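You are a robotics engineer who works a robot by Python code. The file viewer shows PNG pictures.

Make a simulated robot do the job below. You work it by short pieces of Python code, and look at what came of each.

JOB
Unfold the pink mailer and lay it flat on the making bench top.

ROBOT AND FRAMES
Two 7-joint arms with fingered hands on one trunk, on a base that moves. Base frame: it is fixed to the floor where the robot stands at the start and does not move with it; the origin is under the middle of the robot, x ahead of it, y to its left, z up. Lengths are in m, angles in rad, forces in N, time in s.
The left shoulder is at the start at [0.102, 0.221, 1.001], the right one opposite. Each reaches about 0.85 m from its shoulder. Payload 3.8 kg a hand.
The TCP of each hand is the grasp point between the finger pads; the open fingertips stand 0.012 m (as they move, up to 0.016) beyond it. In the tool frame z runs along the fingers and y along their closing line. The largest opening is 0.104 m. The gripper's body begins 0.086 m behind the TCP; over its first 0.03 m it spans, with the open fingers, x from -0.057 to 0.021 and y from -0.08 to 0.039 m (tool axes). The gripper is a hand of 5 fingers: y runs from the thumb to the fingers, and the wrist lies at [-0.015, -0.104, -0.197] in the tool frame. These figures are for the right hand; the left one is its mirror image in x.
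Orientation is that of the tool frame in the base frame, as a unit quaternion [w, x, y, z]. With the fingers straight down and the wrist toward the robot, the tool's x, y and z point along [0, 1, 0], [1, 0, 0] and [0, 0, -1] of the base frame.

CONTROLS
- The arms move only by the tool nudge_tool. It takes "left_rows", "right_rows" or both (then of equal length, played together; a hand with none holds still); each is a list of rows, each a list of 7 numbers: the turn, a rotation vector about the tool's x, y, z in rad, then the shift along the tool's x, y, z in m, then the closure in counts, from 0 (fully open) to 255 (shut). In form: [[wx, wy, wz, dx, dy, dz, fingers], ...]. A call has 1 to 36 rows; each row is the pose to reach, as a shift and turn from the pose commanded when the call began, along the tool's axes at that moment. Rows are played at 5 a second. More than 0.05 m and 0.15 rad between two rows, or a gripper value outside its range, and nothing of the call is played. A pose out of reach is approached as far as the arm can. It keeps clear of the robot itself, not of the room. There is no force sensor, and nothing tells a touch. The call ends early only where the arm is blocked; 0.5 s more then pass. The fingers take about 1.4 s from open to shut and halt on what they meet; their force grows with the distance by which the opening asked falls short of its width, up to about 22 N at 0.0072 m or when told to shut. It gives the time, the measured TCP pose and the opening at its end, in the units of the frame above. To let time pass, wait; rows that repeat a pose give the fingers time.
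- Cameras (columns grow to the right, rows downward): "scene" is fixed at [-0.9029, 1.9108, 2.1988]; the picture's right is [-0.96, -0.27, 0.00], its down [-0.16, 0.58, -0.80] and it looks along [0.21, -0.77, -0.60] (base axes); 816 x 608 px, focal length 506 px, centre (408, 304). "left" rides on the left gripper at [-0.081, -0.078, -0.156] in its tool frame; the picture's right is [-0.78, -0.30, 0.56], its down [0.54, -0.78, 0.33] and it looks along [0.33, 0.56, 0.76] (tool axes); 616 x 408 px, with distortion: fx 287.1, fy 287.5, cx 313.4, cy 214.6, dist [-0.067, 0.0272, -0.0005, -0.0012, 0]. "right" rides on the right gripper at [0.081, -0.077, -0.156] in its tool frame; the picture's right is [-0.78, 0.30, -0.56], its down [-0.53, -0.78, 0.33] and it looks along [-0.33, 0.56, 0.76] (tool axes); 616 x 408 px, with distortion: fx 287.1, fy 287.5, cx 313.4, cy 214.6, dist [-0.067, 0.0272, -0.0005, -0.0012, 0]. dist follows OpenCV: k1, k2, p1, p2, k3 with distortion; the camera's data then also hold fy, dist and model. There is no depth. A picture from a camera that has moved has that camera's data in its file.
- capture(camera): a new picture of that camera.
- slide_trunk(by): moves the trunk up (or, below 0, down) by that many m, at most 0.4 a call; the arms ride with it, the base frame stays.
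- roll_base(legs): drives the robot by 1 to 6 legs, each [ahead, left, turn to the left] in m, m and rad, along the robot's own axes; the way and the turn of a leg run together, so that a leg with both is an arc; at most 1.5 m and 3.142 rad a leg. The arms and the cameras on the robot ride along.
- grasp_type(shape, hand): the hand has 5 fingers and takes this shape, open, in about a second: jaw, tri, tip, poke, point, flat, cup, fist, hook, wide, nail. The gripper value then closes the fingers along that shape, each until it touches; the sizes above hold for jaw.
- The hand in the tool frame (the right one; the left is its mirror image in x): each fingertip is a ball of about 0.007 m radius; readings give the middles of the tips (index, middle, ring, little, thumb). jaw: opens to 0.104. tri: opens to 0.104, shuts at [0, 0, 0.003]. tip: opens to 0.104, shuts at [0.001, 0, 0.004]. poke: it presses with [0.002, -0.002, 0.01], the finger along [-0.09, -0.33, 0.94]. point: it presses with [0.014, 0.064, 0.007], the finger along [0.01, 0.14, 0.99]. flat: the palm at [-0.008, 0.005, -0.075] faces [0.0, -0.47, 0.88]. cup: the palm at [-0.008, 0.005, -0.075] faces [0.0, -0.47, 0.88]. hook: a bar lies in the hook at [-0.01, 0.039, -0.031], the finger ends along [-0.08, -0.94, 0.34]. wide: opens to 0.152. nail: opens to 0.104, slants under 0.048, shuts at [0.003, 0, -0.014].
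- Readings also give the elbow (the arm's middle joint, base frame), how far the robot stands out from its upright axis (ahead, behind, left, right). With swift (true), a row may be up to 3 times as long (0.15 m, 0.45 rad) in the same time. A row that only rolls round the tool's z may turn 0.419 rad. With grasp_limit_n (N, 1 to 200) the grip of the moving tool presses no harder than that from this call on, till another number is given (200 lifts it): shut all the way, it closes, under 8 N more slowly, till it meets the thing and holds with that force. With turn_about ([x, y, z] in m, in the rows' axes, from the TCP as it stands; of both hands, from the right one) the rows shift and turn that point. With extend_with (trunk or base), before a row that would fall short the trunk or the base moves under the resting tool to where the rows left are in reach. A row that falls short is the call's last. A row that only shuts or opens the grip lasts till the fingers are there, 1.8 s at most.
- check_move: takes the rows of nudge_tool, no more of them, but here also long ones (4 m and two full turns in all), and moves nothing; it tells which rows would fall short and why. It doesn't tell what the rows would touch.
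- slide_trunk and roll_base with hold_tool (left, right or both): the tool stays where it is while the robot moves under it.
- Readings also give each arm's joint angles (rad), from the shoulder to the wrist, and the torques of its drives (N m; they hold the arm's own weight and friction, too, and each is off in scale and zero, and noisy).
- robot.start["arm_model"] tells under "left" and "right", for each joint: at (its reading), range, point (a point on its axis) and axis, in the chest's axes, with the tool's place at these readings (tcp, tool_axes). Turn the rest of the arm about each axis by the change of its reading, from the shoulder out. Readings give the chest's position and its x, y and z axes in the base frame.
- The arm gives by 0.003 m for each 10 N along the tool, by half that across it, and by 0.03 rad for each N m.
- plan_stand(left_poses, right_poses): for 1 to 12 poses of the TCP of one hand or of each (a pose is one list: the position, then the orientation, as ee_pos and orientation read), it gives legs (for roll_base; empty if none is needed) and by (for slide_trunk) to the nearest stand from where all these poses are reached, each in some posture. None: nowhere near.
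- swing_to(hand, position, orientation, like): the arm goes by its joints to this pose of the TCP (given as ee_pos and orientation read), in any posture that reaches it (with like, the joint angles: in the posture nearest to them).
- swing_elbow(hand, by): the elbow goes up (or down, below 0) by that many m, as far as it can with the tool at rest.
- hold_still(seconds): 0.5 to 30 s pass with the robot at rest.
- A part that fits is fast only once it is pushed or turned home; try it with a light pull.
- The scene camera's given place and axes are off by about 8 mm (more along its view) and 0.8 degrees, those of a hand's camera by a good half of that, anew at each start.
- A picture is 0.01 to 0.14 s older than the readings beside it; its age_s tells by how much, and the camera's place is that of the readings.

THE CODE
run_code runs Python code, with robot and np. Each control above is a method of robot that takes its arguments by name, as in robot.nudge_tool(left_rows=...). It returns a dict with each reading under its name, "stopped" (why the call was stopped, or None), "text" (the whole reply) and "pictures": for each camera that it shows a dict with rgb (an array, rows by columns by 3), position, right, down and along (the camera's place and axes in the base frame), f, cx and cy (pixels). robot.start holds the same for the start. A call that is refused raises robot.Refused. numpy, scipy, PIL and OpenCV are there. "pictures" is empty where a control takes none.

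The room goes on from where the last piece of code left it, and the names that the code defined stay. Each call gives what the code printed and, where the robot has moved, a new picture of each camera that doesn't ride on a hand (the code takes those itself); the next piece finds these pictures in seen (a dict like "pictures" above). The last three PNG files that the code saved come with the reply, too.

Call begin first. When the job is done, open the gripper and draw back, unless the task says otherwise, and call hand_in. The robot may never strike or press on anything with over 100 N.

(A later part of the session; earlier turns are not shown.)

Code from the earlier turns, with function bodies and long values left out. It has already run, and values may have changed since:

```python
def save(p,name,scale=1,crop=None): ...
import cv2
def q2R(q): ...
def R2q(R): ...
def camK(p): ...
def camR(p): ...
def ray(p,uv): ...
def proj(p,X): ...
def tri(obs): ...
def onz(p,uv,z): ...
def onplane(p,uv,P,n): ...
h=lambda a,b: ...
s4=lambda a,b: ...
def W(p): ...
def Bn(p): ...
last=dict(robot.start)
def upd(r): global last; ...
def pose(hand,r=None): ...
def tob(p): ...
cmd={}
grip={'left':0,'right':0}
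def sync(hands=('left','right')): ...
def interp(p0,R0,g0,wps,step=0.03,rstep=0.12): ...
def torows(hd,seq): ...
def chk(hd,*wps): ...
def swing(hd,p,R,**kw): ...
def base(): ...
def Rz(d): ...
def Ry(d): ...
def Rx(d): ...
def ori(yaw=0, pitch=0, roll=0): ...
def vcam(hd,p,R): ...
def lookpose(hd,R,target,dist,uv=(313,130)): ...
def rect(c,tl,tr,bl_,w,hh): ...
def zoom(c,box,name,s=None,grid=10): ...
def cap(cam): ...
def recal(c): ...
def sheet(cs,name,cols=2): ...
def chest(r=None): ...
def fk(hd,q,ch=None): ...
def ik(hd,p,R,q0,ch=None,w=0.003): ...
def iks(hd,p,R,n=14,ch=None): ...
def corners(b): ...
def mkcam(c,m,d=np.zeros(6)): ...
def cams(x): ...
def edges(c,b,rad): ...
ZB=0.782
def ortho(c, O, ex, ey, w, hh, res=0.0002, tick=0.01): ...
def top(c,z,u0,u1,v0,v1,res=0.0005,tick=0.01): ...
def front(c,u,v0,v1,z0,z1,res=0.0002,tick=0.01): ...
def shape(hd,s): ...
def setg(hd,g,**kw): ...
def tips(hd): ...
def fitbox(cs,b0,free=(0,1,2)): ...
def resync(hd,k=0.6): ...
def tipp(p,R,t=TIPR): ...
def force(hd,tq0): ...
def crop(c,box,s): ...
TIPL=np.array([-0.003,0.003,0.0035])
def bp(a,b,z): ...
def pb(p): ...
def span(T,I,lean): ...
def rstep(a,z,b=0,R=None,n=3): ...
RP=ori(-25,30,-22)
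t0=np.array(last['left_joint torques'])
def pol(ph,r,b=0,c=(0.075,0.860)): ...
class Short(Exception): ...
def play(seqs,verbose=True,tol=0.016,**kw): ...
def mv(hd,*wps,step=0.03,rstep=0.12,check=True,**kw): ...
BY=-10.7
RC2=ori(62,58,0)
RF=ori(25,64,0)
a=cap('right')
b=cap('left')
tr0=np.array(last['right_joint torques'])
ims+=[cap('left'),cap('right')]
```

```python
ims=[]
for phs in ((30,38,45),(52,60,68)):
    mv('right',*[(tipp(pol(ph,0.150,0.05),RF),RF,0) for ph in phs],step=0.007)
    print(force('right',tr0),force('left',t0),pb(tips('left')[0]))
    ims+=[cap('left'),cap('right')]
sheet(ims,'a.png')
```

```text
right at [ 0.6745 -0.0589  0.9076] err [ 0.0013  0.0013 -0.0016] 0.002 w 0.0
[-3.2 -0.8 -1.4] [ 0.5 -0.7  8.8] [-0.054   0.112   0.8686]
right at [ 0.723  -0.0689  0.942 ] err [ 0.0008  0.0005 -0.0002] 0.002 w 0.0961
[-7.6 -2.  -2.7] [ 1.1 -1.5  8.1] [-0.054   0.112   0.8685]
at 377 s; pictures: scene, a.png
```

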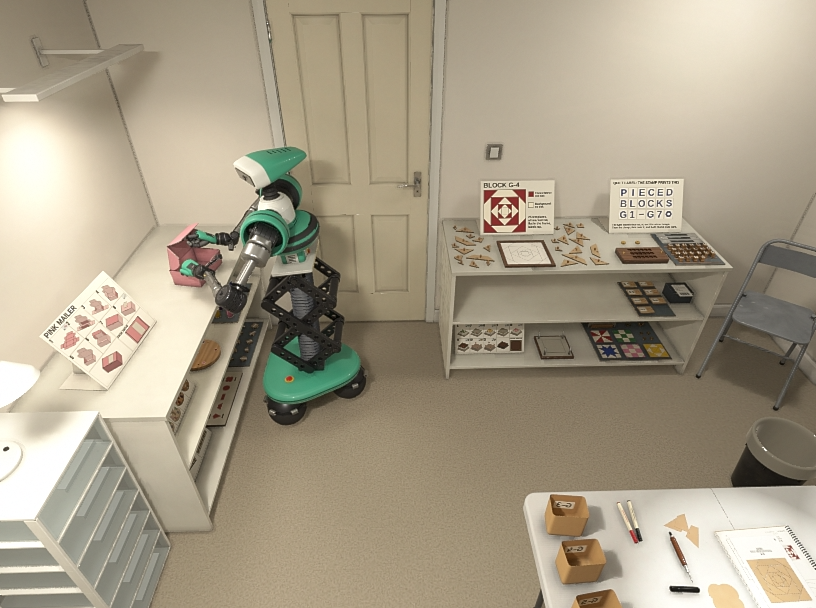

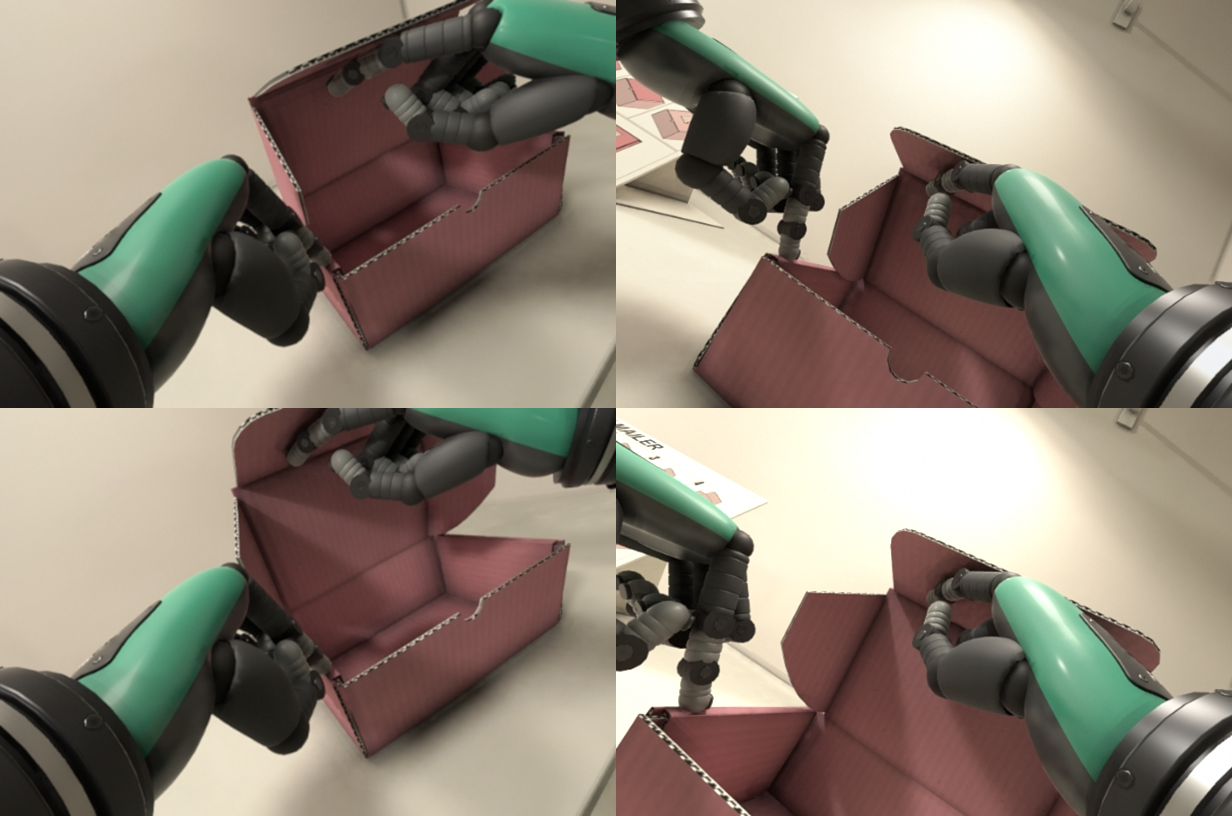

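```python
RF2=ori(20,55,0)
mv('right',*[(tipp(pol(ph,0.150,0.05),RF2),RF2,0) for ph in (78,88,98,108)],step=0.008,rstep=0.04)
print(force('left',t0),pb(tips('left')[0]))
a1=cap('right'); b1=cap('left'); s1=cap('scene')
mv('right',*[(tipp(pol(ph,0.150,0.05),RF2),RF2,0) for ph in (98,85,70,55)],step=0.012)
a2=cap('right'); b2=cap('left'); s2=cap('scene')
sheet([a1,b1,a2,b2],'a.png'); sheet([crop(s,(130,200,260,310),5) for s in (s1,s2)],'b.png')
```

```text
right at [ 0.8127 -0.0892  0.9506] err [-0.0002  0.0005 -0.0002] 0.004 w 0.0961
[ 0.3 -0.2  8.7] [-0.054   0.1121  0.8685]
right at [ 0.6831 -0.0646  0.9315] err [0.0003 0.0005 0.0005] 0.005 w 0.0961
at 384 s; pictures: scene, a.png, b.png
```

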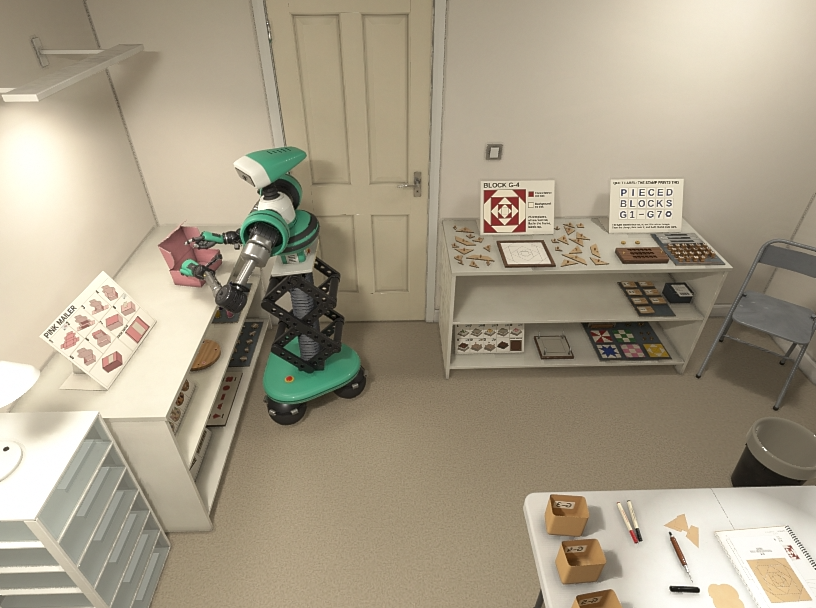

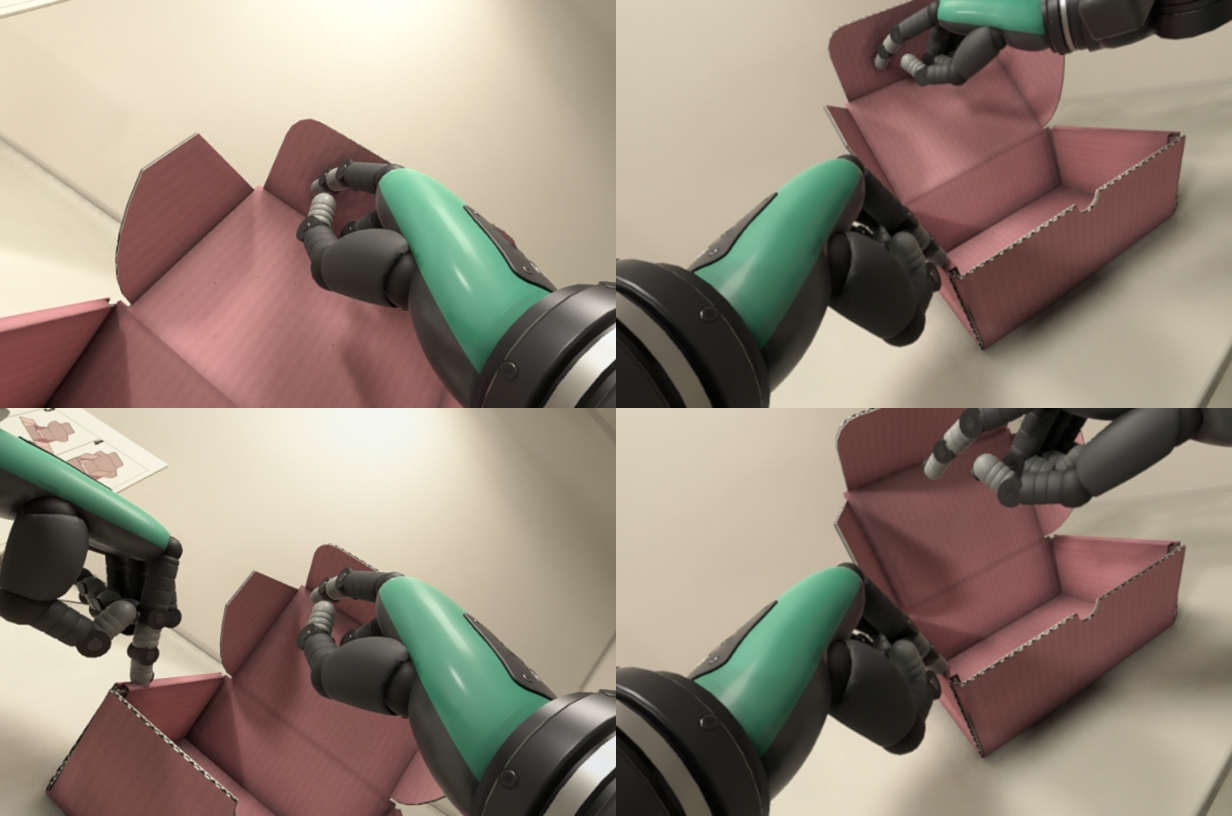

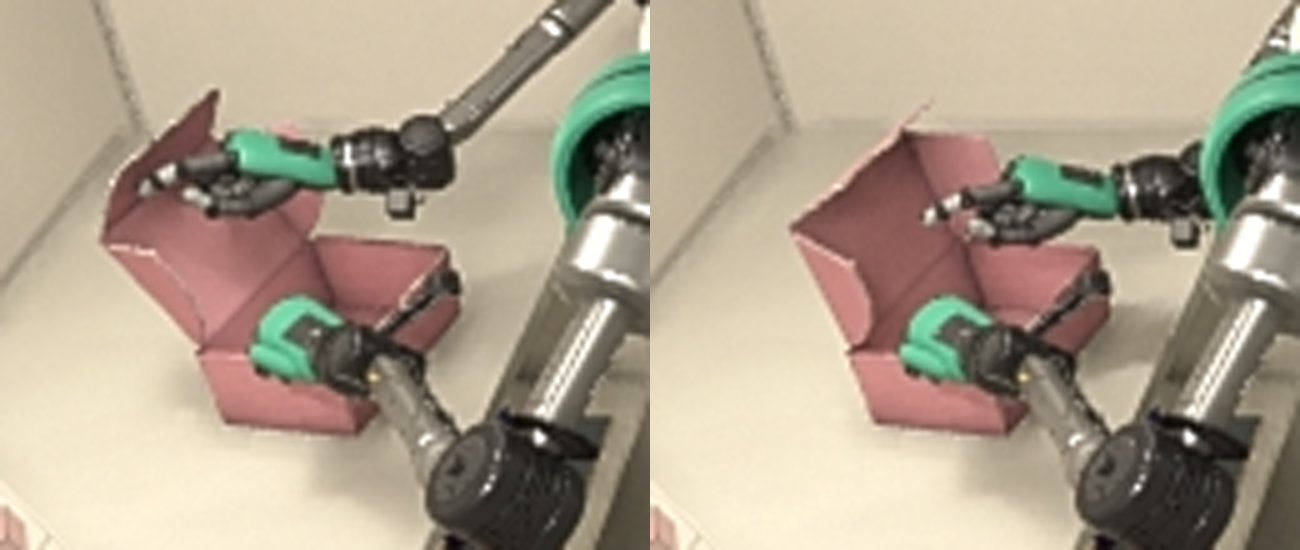

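```python
mv('left',(tipp(bp(-0.053,0.112,0.885),RP,TIPL),RP,0),step=0.005); resync('left')
mv('right',([0.62,-0.16,0.99],ori(40,25,0),0))
mv('left',([0.67,0.06,0.93],ori(-45,10,0),0)); resync('left')
mv('right',([0.66,-0.20,0.93],ori(45,10,0),0)); resync('right')
a=cap('right'); b=cap('left'); save(a,'a.png',2); save(b,'b.png',2); print(last['right_joint angles'])
```

```text
left at [0.6801 0.0345 0.8854] err [-0.0002  0.0002  0.0001] 0.002 w 0.0001
Traceback (most recent call last):
  File "code68", line 3, in <module>
    mv('right',([0.62,-0.16,0.99],ori(40,25,0),0))
    ~~^^^^^^^^^^^^^^^^^^^^^^^^^^^^^^^^^^^^^^^^^^^^
  File "code59", line 11, in mv
    if 'every row' not in t: raise Short('CHECK: '+t)
                             ^^^^^^^^^^^^^^^^^^^^^^^^
Short: CHECK: right hand would fall short: row 4, 5, 6 (row 4: joint 4, 5 at its end (1 is at the shoulder); short by 0.01 m and 0.052 rad; another posture of the arm reaches the last pose; with extend_with the robot looks for a place from which the rows are in reach)
right fingertips at the last pose, as now bent (base frame): [[0.658, 0.091, 1.016], [0.631, 0.004, 1.039], [0.641, -0.008, 1.042], [0.65, -0.016, 1.046], [0.633, 0.059, 1.027]]
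at 386 s; pictures: scene
```

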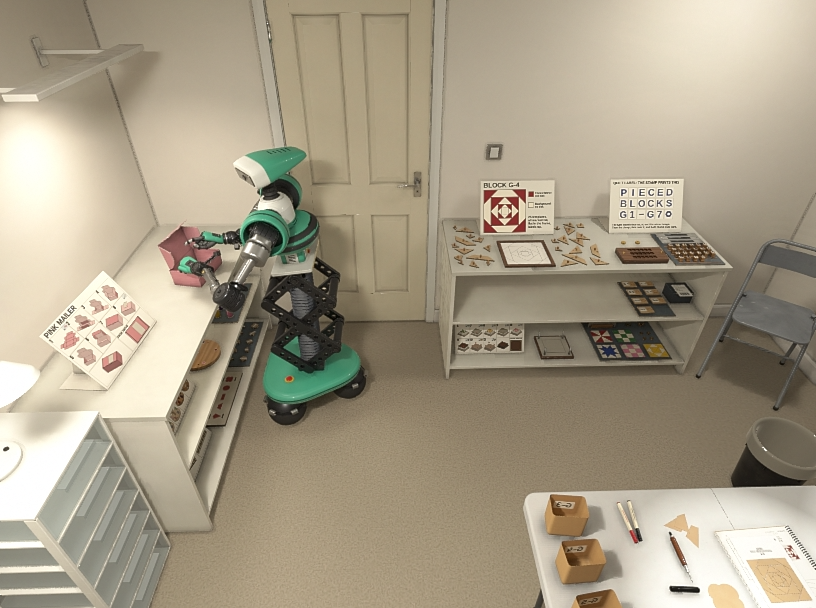

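```python
print(last['right_joint angles'])
mv('left',([0.66,0.10,0.95],ori(-35,15,-10),0)); resync('left')
mv('right',([0.69,-0.20,0.96],ori(30,55,0),0),([0.72,-0.28,1.05],ori(35,50,0),0))
print(last['right_joint angles'])
q,e=ik('right',np.array([0.68,-0.28,1.08]),ori(30,10,0),np.array([1.3,1.0,-1.3,2.0,1.0,-1.0,0.6])); print(q,e,fk('right',q)[2][3])
```

```text
[1.028, 1.072, -1.665, 2.288, 2.222, 1.021, -1.223]
left at [0.6604 0.0991 0.9504] err [ 0.0004 -0.0009  0.0004] 0.008 w 0.0001
right at [ 0.7194 -0.277   1.0508] err [-0.0006  0.003   0.0008] 0.005 w 0.0961
[1.114, 1.737, -1.262, 2.089, 0.682, 0.314, 0.801]
[ 0.9784  1.5868 -0.5929  2.1094  1.6985 -0.9734  0.0273] 1.3827344328637658e-05 [ 0.2812 -0.5024  1.1795]
at 390 s; pictures: scene
```

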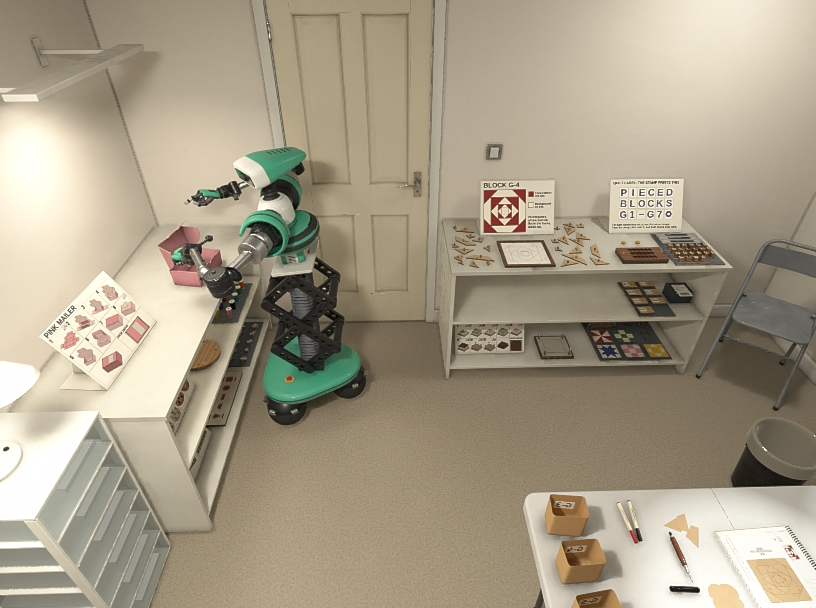

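```python
r=swing('right',[0.68,-0.28,1.08],ori(30,10,0),like=[float(x) for x in q])
mv('right',([0.66,-0.22,0.93],ori(45,10,0),0)); resync('right')
mv('left',([0.68,0.07,0.93],ori(-50,10,0),0)); resync('left')
a=cap('right'); b=cap('left'); save(a,'a.png',2); save(b,'b.png',2); print(last['right_joint angles'],last['left_joint angles'])
```

```text
right [ 0.6811 -0.2807  1.0803] [1.187, 1.581, -0.805, 2.11, 1.689, -0.979, 0.03] elbow [ 0.2828 -0.5004  1.1792]
right at [ 0.6584 -0.2203  0.9291] err [-0.0016 -0.0003 -0.0009] 0.004 w 0.0961
left at [0.6808 0.0699 0.9299] err [ 0.0008 -0.0001 -0.0001] 0.002 w 0.0001
[0.932, 1.52, -1.009, 2.171, 1.597, -0.62, -0.222] [1.347, 1.0, -1.4, 2.112, 1.119, -0.77, 0.321]
at 395 s; pictures: scene, a.png, b.png
```

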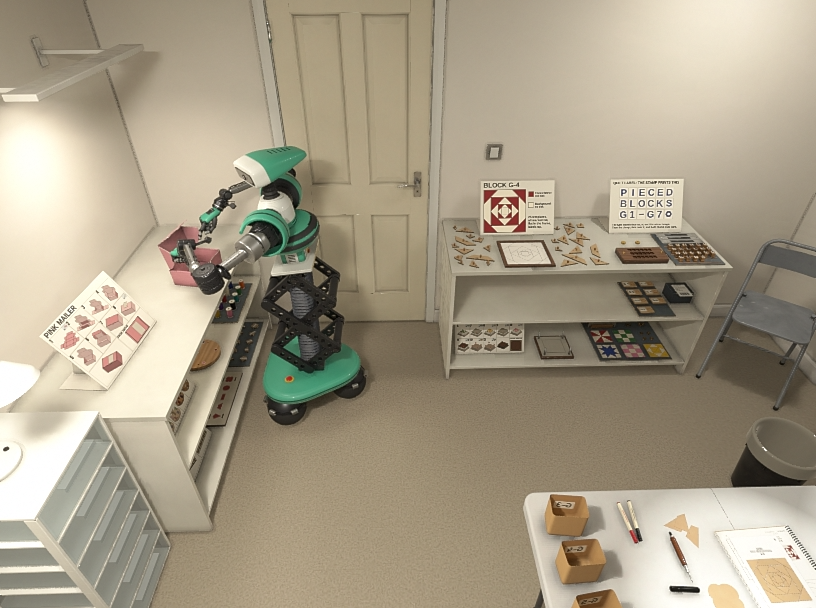

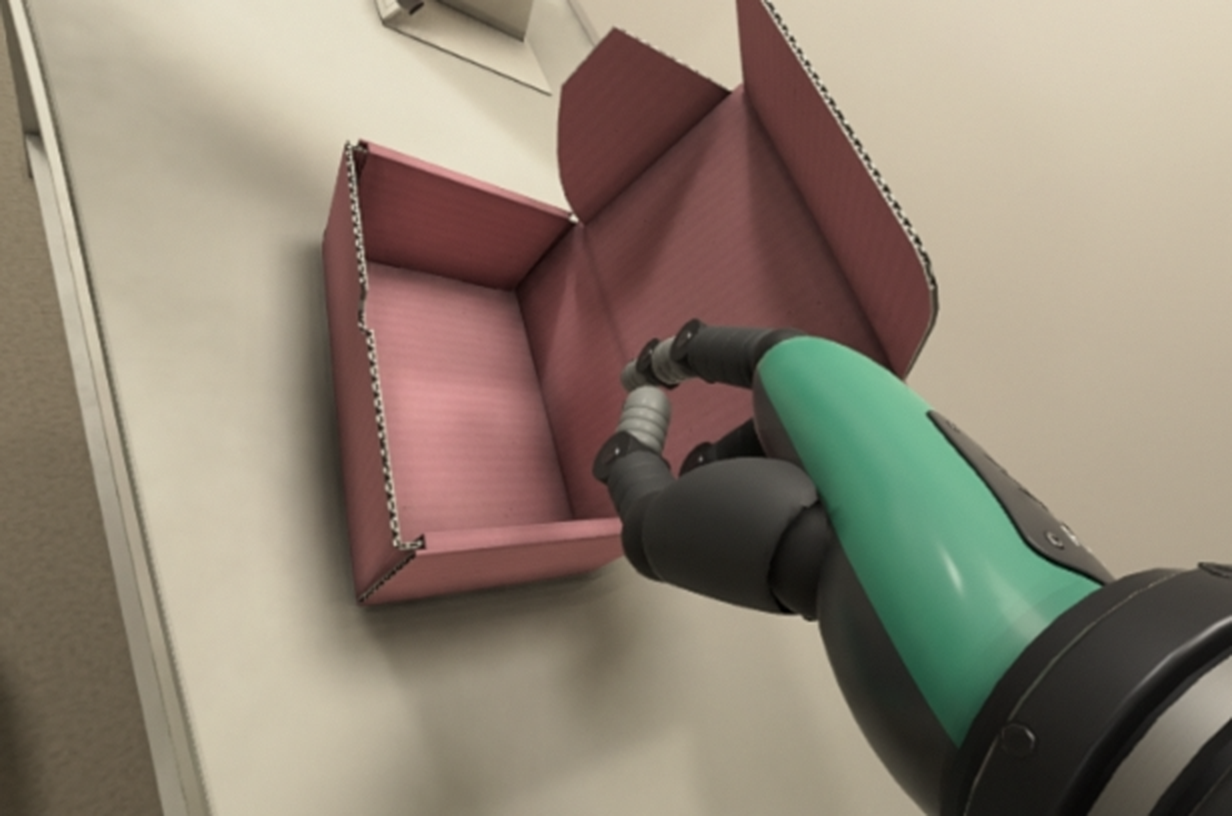

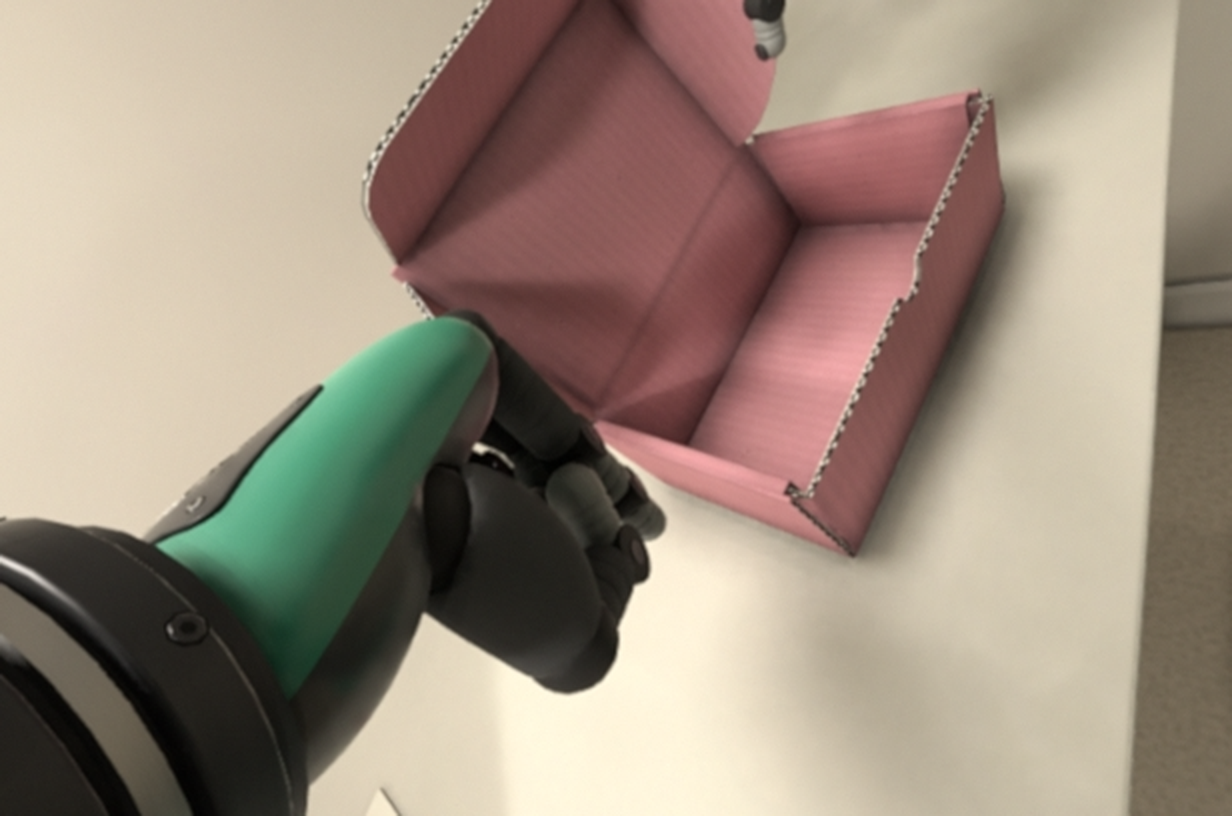

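```python
def enh(im,g=0.7):
    x=im.astype(float); lo,hi=np.percentile(x,1),np.percentile(x,97); return (np.clip((x-lo)/(hi-lo),0,1)**g*255).astype(np.uint8)
save(enh(crop(a,(160,55,310,175),8)),'a.png'); save(enh(crop(b,(360,35,510,145),8)),'b.png')
def btop(c,z,a0,a1,b0,b1,res=0.0003,tick=0.01):
    cc=dict(c); Rb=Rz(-BY)
    cc['position']=pb(c['position'])
    for k in ('right','down','along'): cc[k]=Rb@c[k]
    return top(cc,z,a0,a1,b0,b1,res,tick)
sheet([btop(a,0.785,-0.09,0.09,-0.13,0.13),btop(b,0.785,-0.09,0.09,-0.13,0.13),btop(a,0.862,-0.09,0.09,-0.13,0.13),btop(b,0.862,-0.09,0.09,-0.13,0.13)],'c.png')
```

```text
at 395 s; pictures: a.png, b.png, c.png
```

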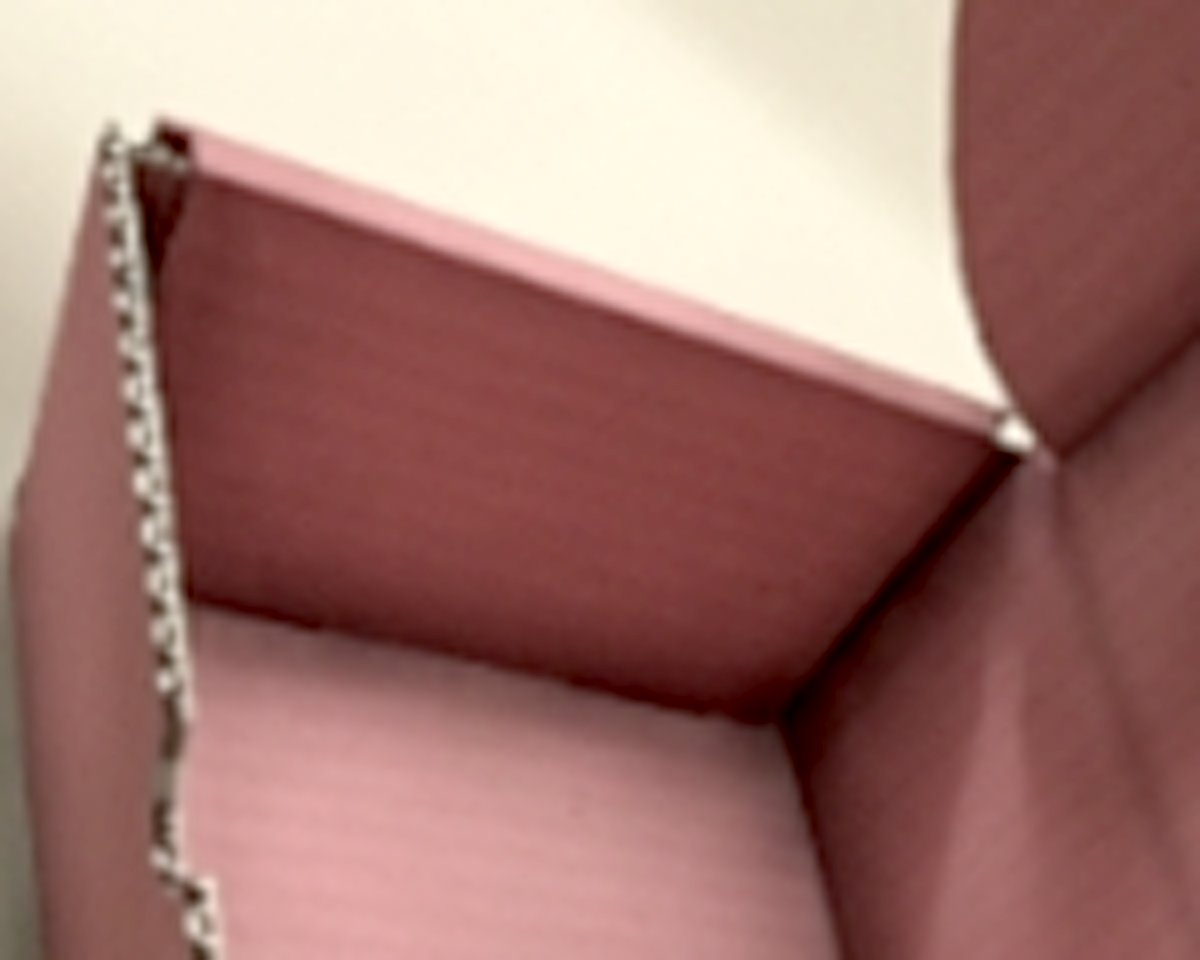

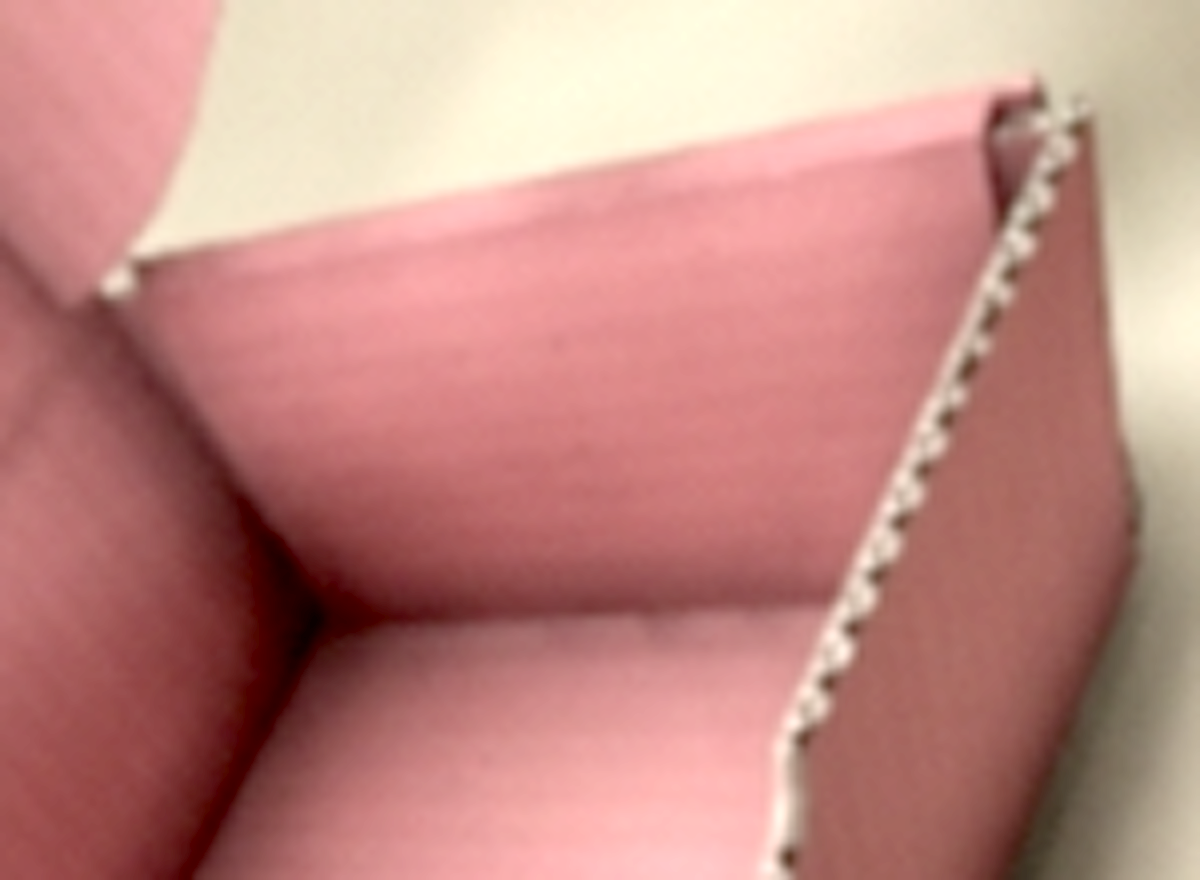

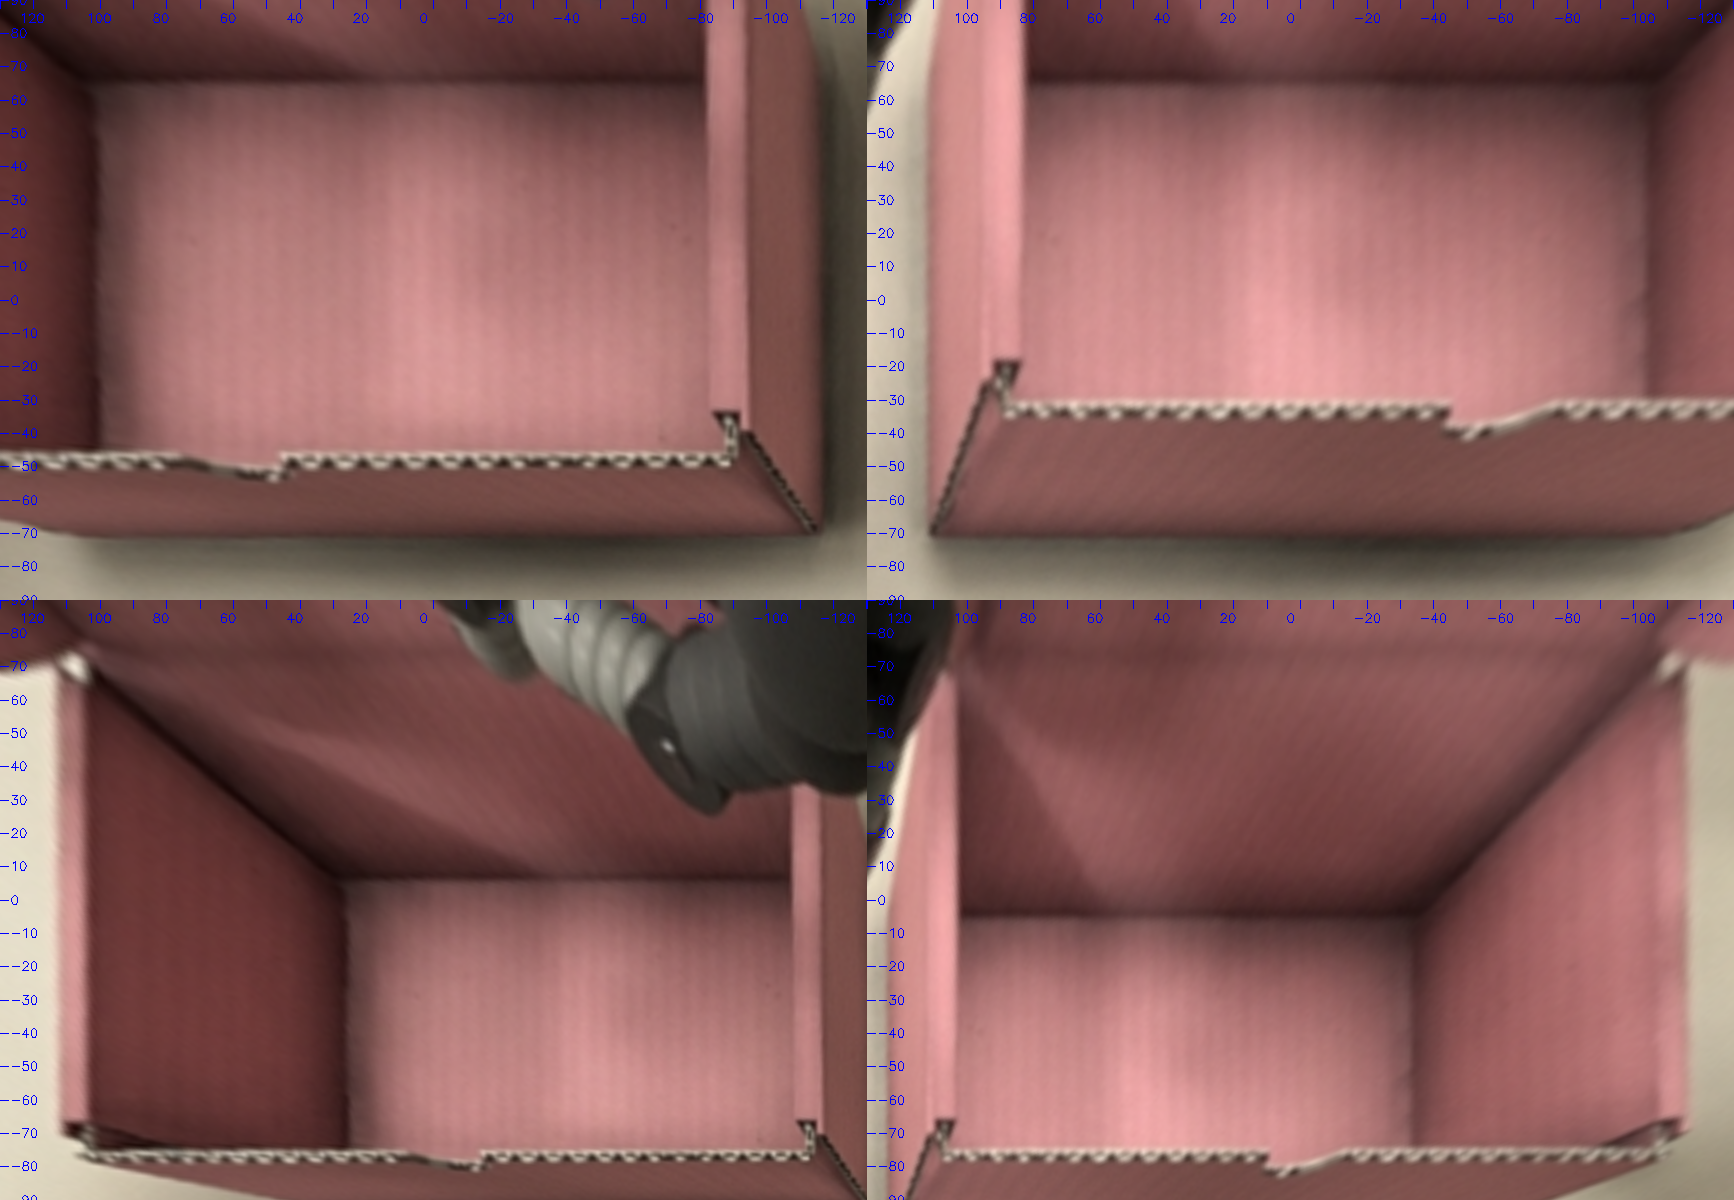

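```python
BX=bp(-0.0008,-0.0025,0); ea=Rz(BY)@np.array([1.,0,0]); eb=Rz(BY)@np.array([0,1.,0])
DIM=dict(ad=0.0687,bs=0.113,hf=0.077,hb=0.0785,wf=0.109,ll=0.133,wl=0.1015,lt=0.062,wt=0.097,hw=0.060,le=0.060,hs=0.0775,sp=0.007,hi=0.075,ai=0.066)
ANG=dict(F=83,Bk=84,lid=-5,tuck=60,wL=65,wR=65,eFL=90,eFR=90,eBL=90,eBR=90,sL=90,sR=90,aL=90,aR=90,iL=90,iR=90)
def model(A=None,D=None,P=None):
    A=A or ANG; D=D or DIM; out={}; fr={}
    P=P if P is not None else (BX[0],BX[1],BY)
    O=np.array([P[0],P[1],ZB+0.00125]); R0=Rz(P[2])
    if len(P)>3: O=O+[0,0,P[3]]; R0=R0@Ry(P[4])@Rx(P[5])
    def add(n,par,o,yaw,poly):
        Op,Rp=par; Oc=Op+Rp@np.array([o[0],o[1],0.]); Rc=Rp@Rz(yaw)@Ry(-A[n]); fr[n]=(Oc,Rc)
        out[n]=np.array([Oc+Rc@np.array([x,y,0.]) for x,y in poly]); return fr[n]
    rect=lambda l,w:[(0,-w),(l,-w),(l,w),(0,w)]
    base_=(O,R0); fr['base']=base_; out['base']=np.array([O+R0@np.array([x*D['ad'],y*D['bs'],0]) for x,y in ((-1,-1),(1,-1),(1,1),(-1,1))])
    F=add('F',base_,(-D['ad'],0),180,rect(D['hf'],D['wf'])); K=add('Bk',base_,(D['ad'],0),0,rect(D['hb'],D['wf']))
    L=add('lid',K,(D['hb'],0),0,rect(D['ll'],D['wl'])); lt,wt=D['lt'],D['wt']
    add('tuck',L,(D['ll'],0),0,[(0,-wt),(lt-.02,-wt),(lt-.006,-wt+.006),(lt,-wt+.02),(lt,wt-.02),(lt-.006,wt-.006),(lt-.02,wt),(0,wt)])
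    hw=D['hw']; wing=[(0,0.004),(hw*.45,0.018),(hw*.78,0.045),(hw,0.088),(hw,0.128),(0,0.128)]
    add('wL',L,(0,D['wl']),90,[(x,-y) for x,y in wing]); add('wR',L,(0,-D['wl']),-90,wing)
    le=D['le']; ear=[(0,0.002),(le-.01,0.004),(le,0.014),(le,0.060),(le-.01,0.070),(0,0.076)]
    add('eBL',K,(0,D['wf']),90,[(x,-y) for x,y in ear]); add('eBR',K,(0,-D['wf']),-90,ear)
    add('eFR',F,(0,D['wf']),90,[(x,-y) for x,y in ear]); add('eFL',F,(0,-D['wf']),-90,ear)
    for s,sg in (('L',1),('R',-1)):
        S=add('s'+s,base_,(0,sg*D['bs']),90*sg,rect(D['hs'],0.07)); Aa=add('a'+s,S,(D['hs'],0),0,rect(D['sp'],D['ai'])); add('i'+s,Aa,(D['sp'],0),0,rect(D['hi'],D['ai']))
    return out,fr
def overlay(c,A=None,P=None,s=2,skip=()):
    im=cv2.resize(c['rgb'],None,fx=s,fy=s,interpolation=cv2.INTER_CUBIC).copy()
    for n,poly in model(A,P=P)[0].items():
        if n in skip: continue
        pts=np.concatenate([np.linspace(poly[i],poly[(i+1)%len(poly)],6) for i in range(len(poly))])
        if ((pts-c['position'])@c['along']).min()<0.03: continue
        uv=((proj(c,pts)+0.5)*s).round().astype(np.int32); cv2.polylines(im,[uv],True,(0,90,255),1,cv2.LINE_AA)
    return im
X,e=tri([(a,h(744,85)),(b,h(393,273))]); print(pb(X),e)
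ears=('eFL','eFR','eBL','eBR')
save(overlay(a,skip=ears),'a.png'); save(overlay(b,skip=ears),'b.png')
```

```text
[0.0996 0.1011 0.9933] [0.0008, 0.0008]
at 395 s; pictures: a.png, b.png
```

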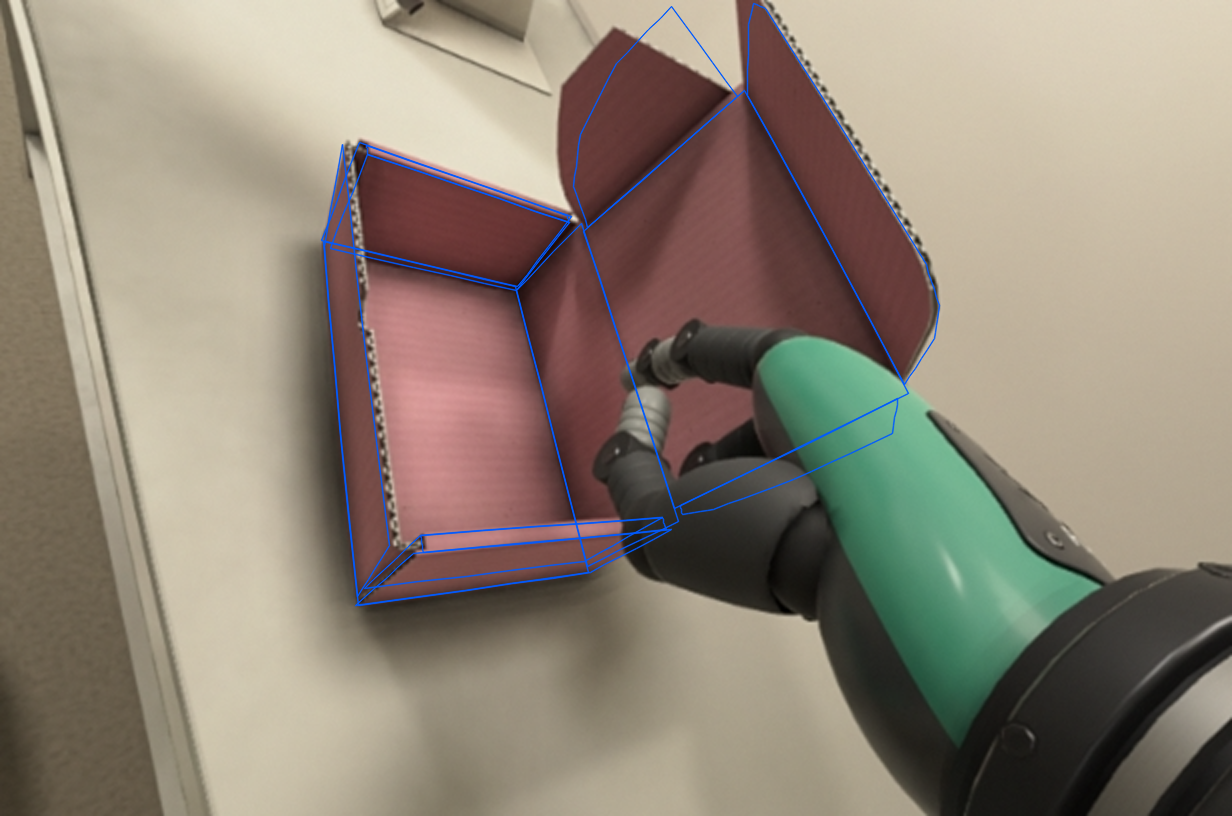

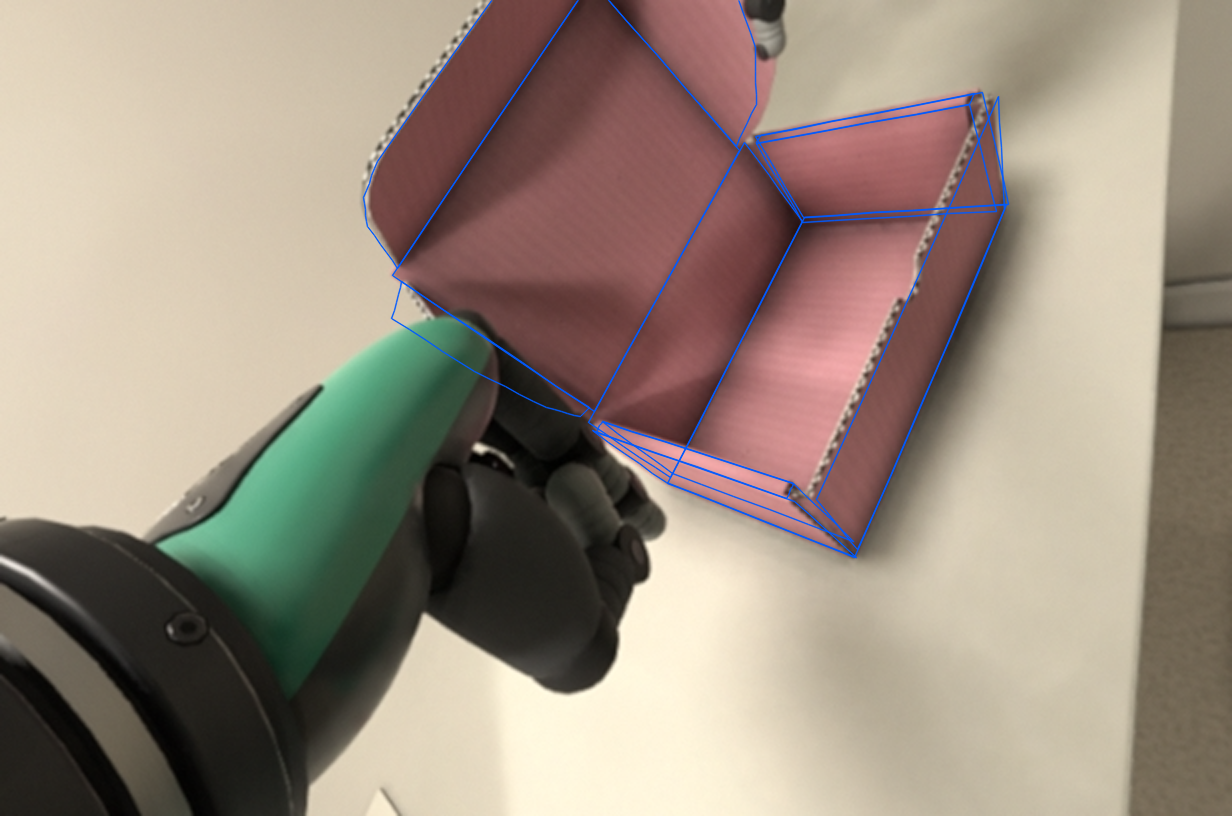

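```python
ANG.update(F=84,wL=80,wR=80)
mv('right',(bp(-0.06,-0.15,0.93),ori(60,5,0),0))
shape('right','tip'); shape('left','tip')
def mv2(L,R,step=0.03,rstep=0.12,check=True,**kw):
    # L,R: equally long lists of waypoints, played together
    sl=[];sr=[];pl_,Rl,gl=*cmd['left'],grip['left'];pr_,Rr,gr=*cmd['right'],grip['right']
    for wl,wr in zip(L,R):
        n=max(len(interp(pl_,Rl,gl,[wl],step,rstep)),len(interp(pr_,Rr,gr,[wr],step,rstep)))
        x=interp(pl_,Rl,gl,[(*wl[:3],n)]); y=interp(pr_,Rr,gr,[(*wr[:3],n)]); sl+=x; sr+=y
        pl_,Rl,gl=x[-1]; pr_,Rr,gr=y[-1]
    if check and len(sl)>3:
        ix=range(len(sl)) if len(sl)<=36 else [int(i) for i in np.linspace(0,len(sl)-1,36)]
        t=robot.check_move(left_rows=torows('left',[sl[i] for i in ix]),right_rows=torows('right',[sr[i] for i in ix]))['text']
        if 'every row' not in t: raise Short('CHECK: '+t)
    return play({'left':sl,'right':sr},**kw)
mv2([(None,None,165,2)],[(None,None,165,2)])
print(last['left_fingertips'],last['right_fingertips'])
mv2([(bp(-0.035,0.11,0.91),ori(-90+BY,0,0),165)],[(bp(-0.035,-0.11,0.91),ori(90+BY,0,0),165)]); resync('left'); resync('right')
print(last['left_joint angles'],last['right_joint angles'],Bn(last['left_elbow']),Bn(last['right_elbow']))
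a=cap('right'); b=cap('left'); save(overlay(a,skip=ears),'a.png'); save(overlay(b,skip=ears),'b.png')
```

```text
right at [ 0.624  -0.227   0.9299] err [-0.0011  0.0025 -0.0001] 0.004 w 0.0961
left at [0.6807 0.0699 0.9303] err [ 0.0002 -0.      0.0004] 0.003 w 0.0364
right at [ 0.6241 -0.2268  0.9298] err [-0.001   0.0026 -0.0002] 0.008 w 0.0355
[[-0.0013, 0.0261, 0.0044], [0.0094, -0.0032, -0.0471], [0.0242, -0.0065, -0.055], [0.0365, -0.0087, -0.0616], [0.0004, -0.0268, 0.0032]] [[0.0, 0.025, 0.0039], [-0.0091, -0.0033, -0.0471], [-0.0248, -0.0071, -0.0554], [-0.0373, -0.008, -0.062], [-0.0001, -0.026, 0.0023]]
left at [0.6977 0.0222 0.91  ] err [-0.0003  0.0008  0.    ] 0.004 w 0.0364
right at [ 0.6565 -0.1933  0.911 ] err [-0.0006  0.0014  0.001 ] 0.004 w 0.0357
[1.41, 0.56, -1.375, 1.497, 1.847, -1.187, -0.944] [1.026, 1.185, -0.986, 1.894, 1.803, -1.148, -0.836] [0.5084 0.3627 1.1062] [ 0.3708 -0.4717  1.1018]
at 403 s; pictures: scene, a.png, b.png
```

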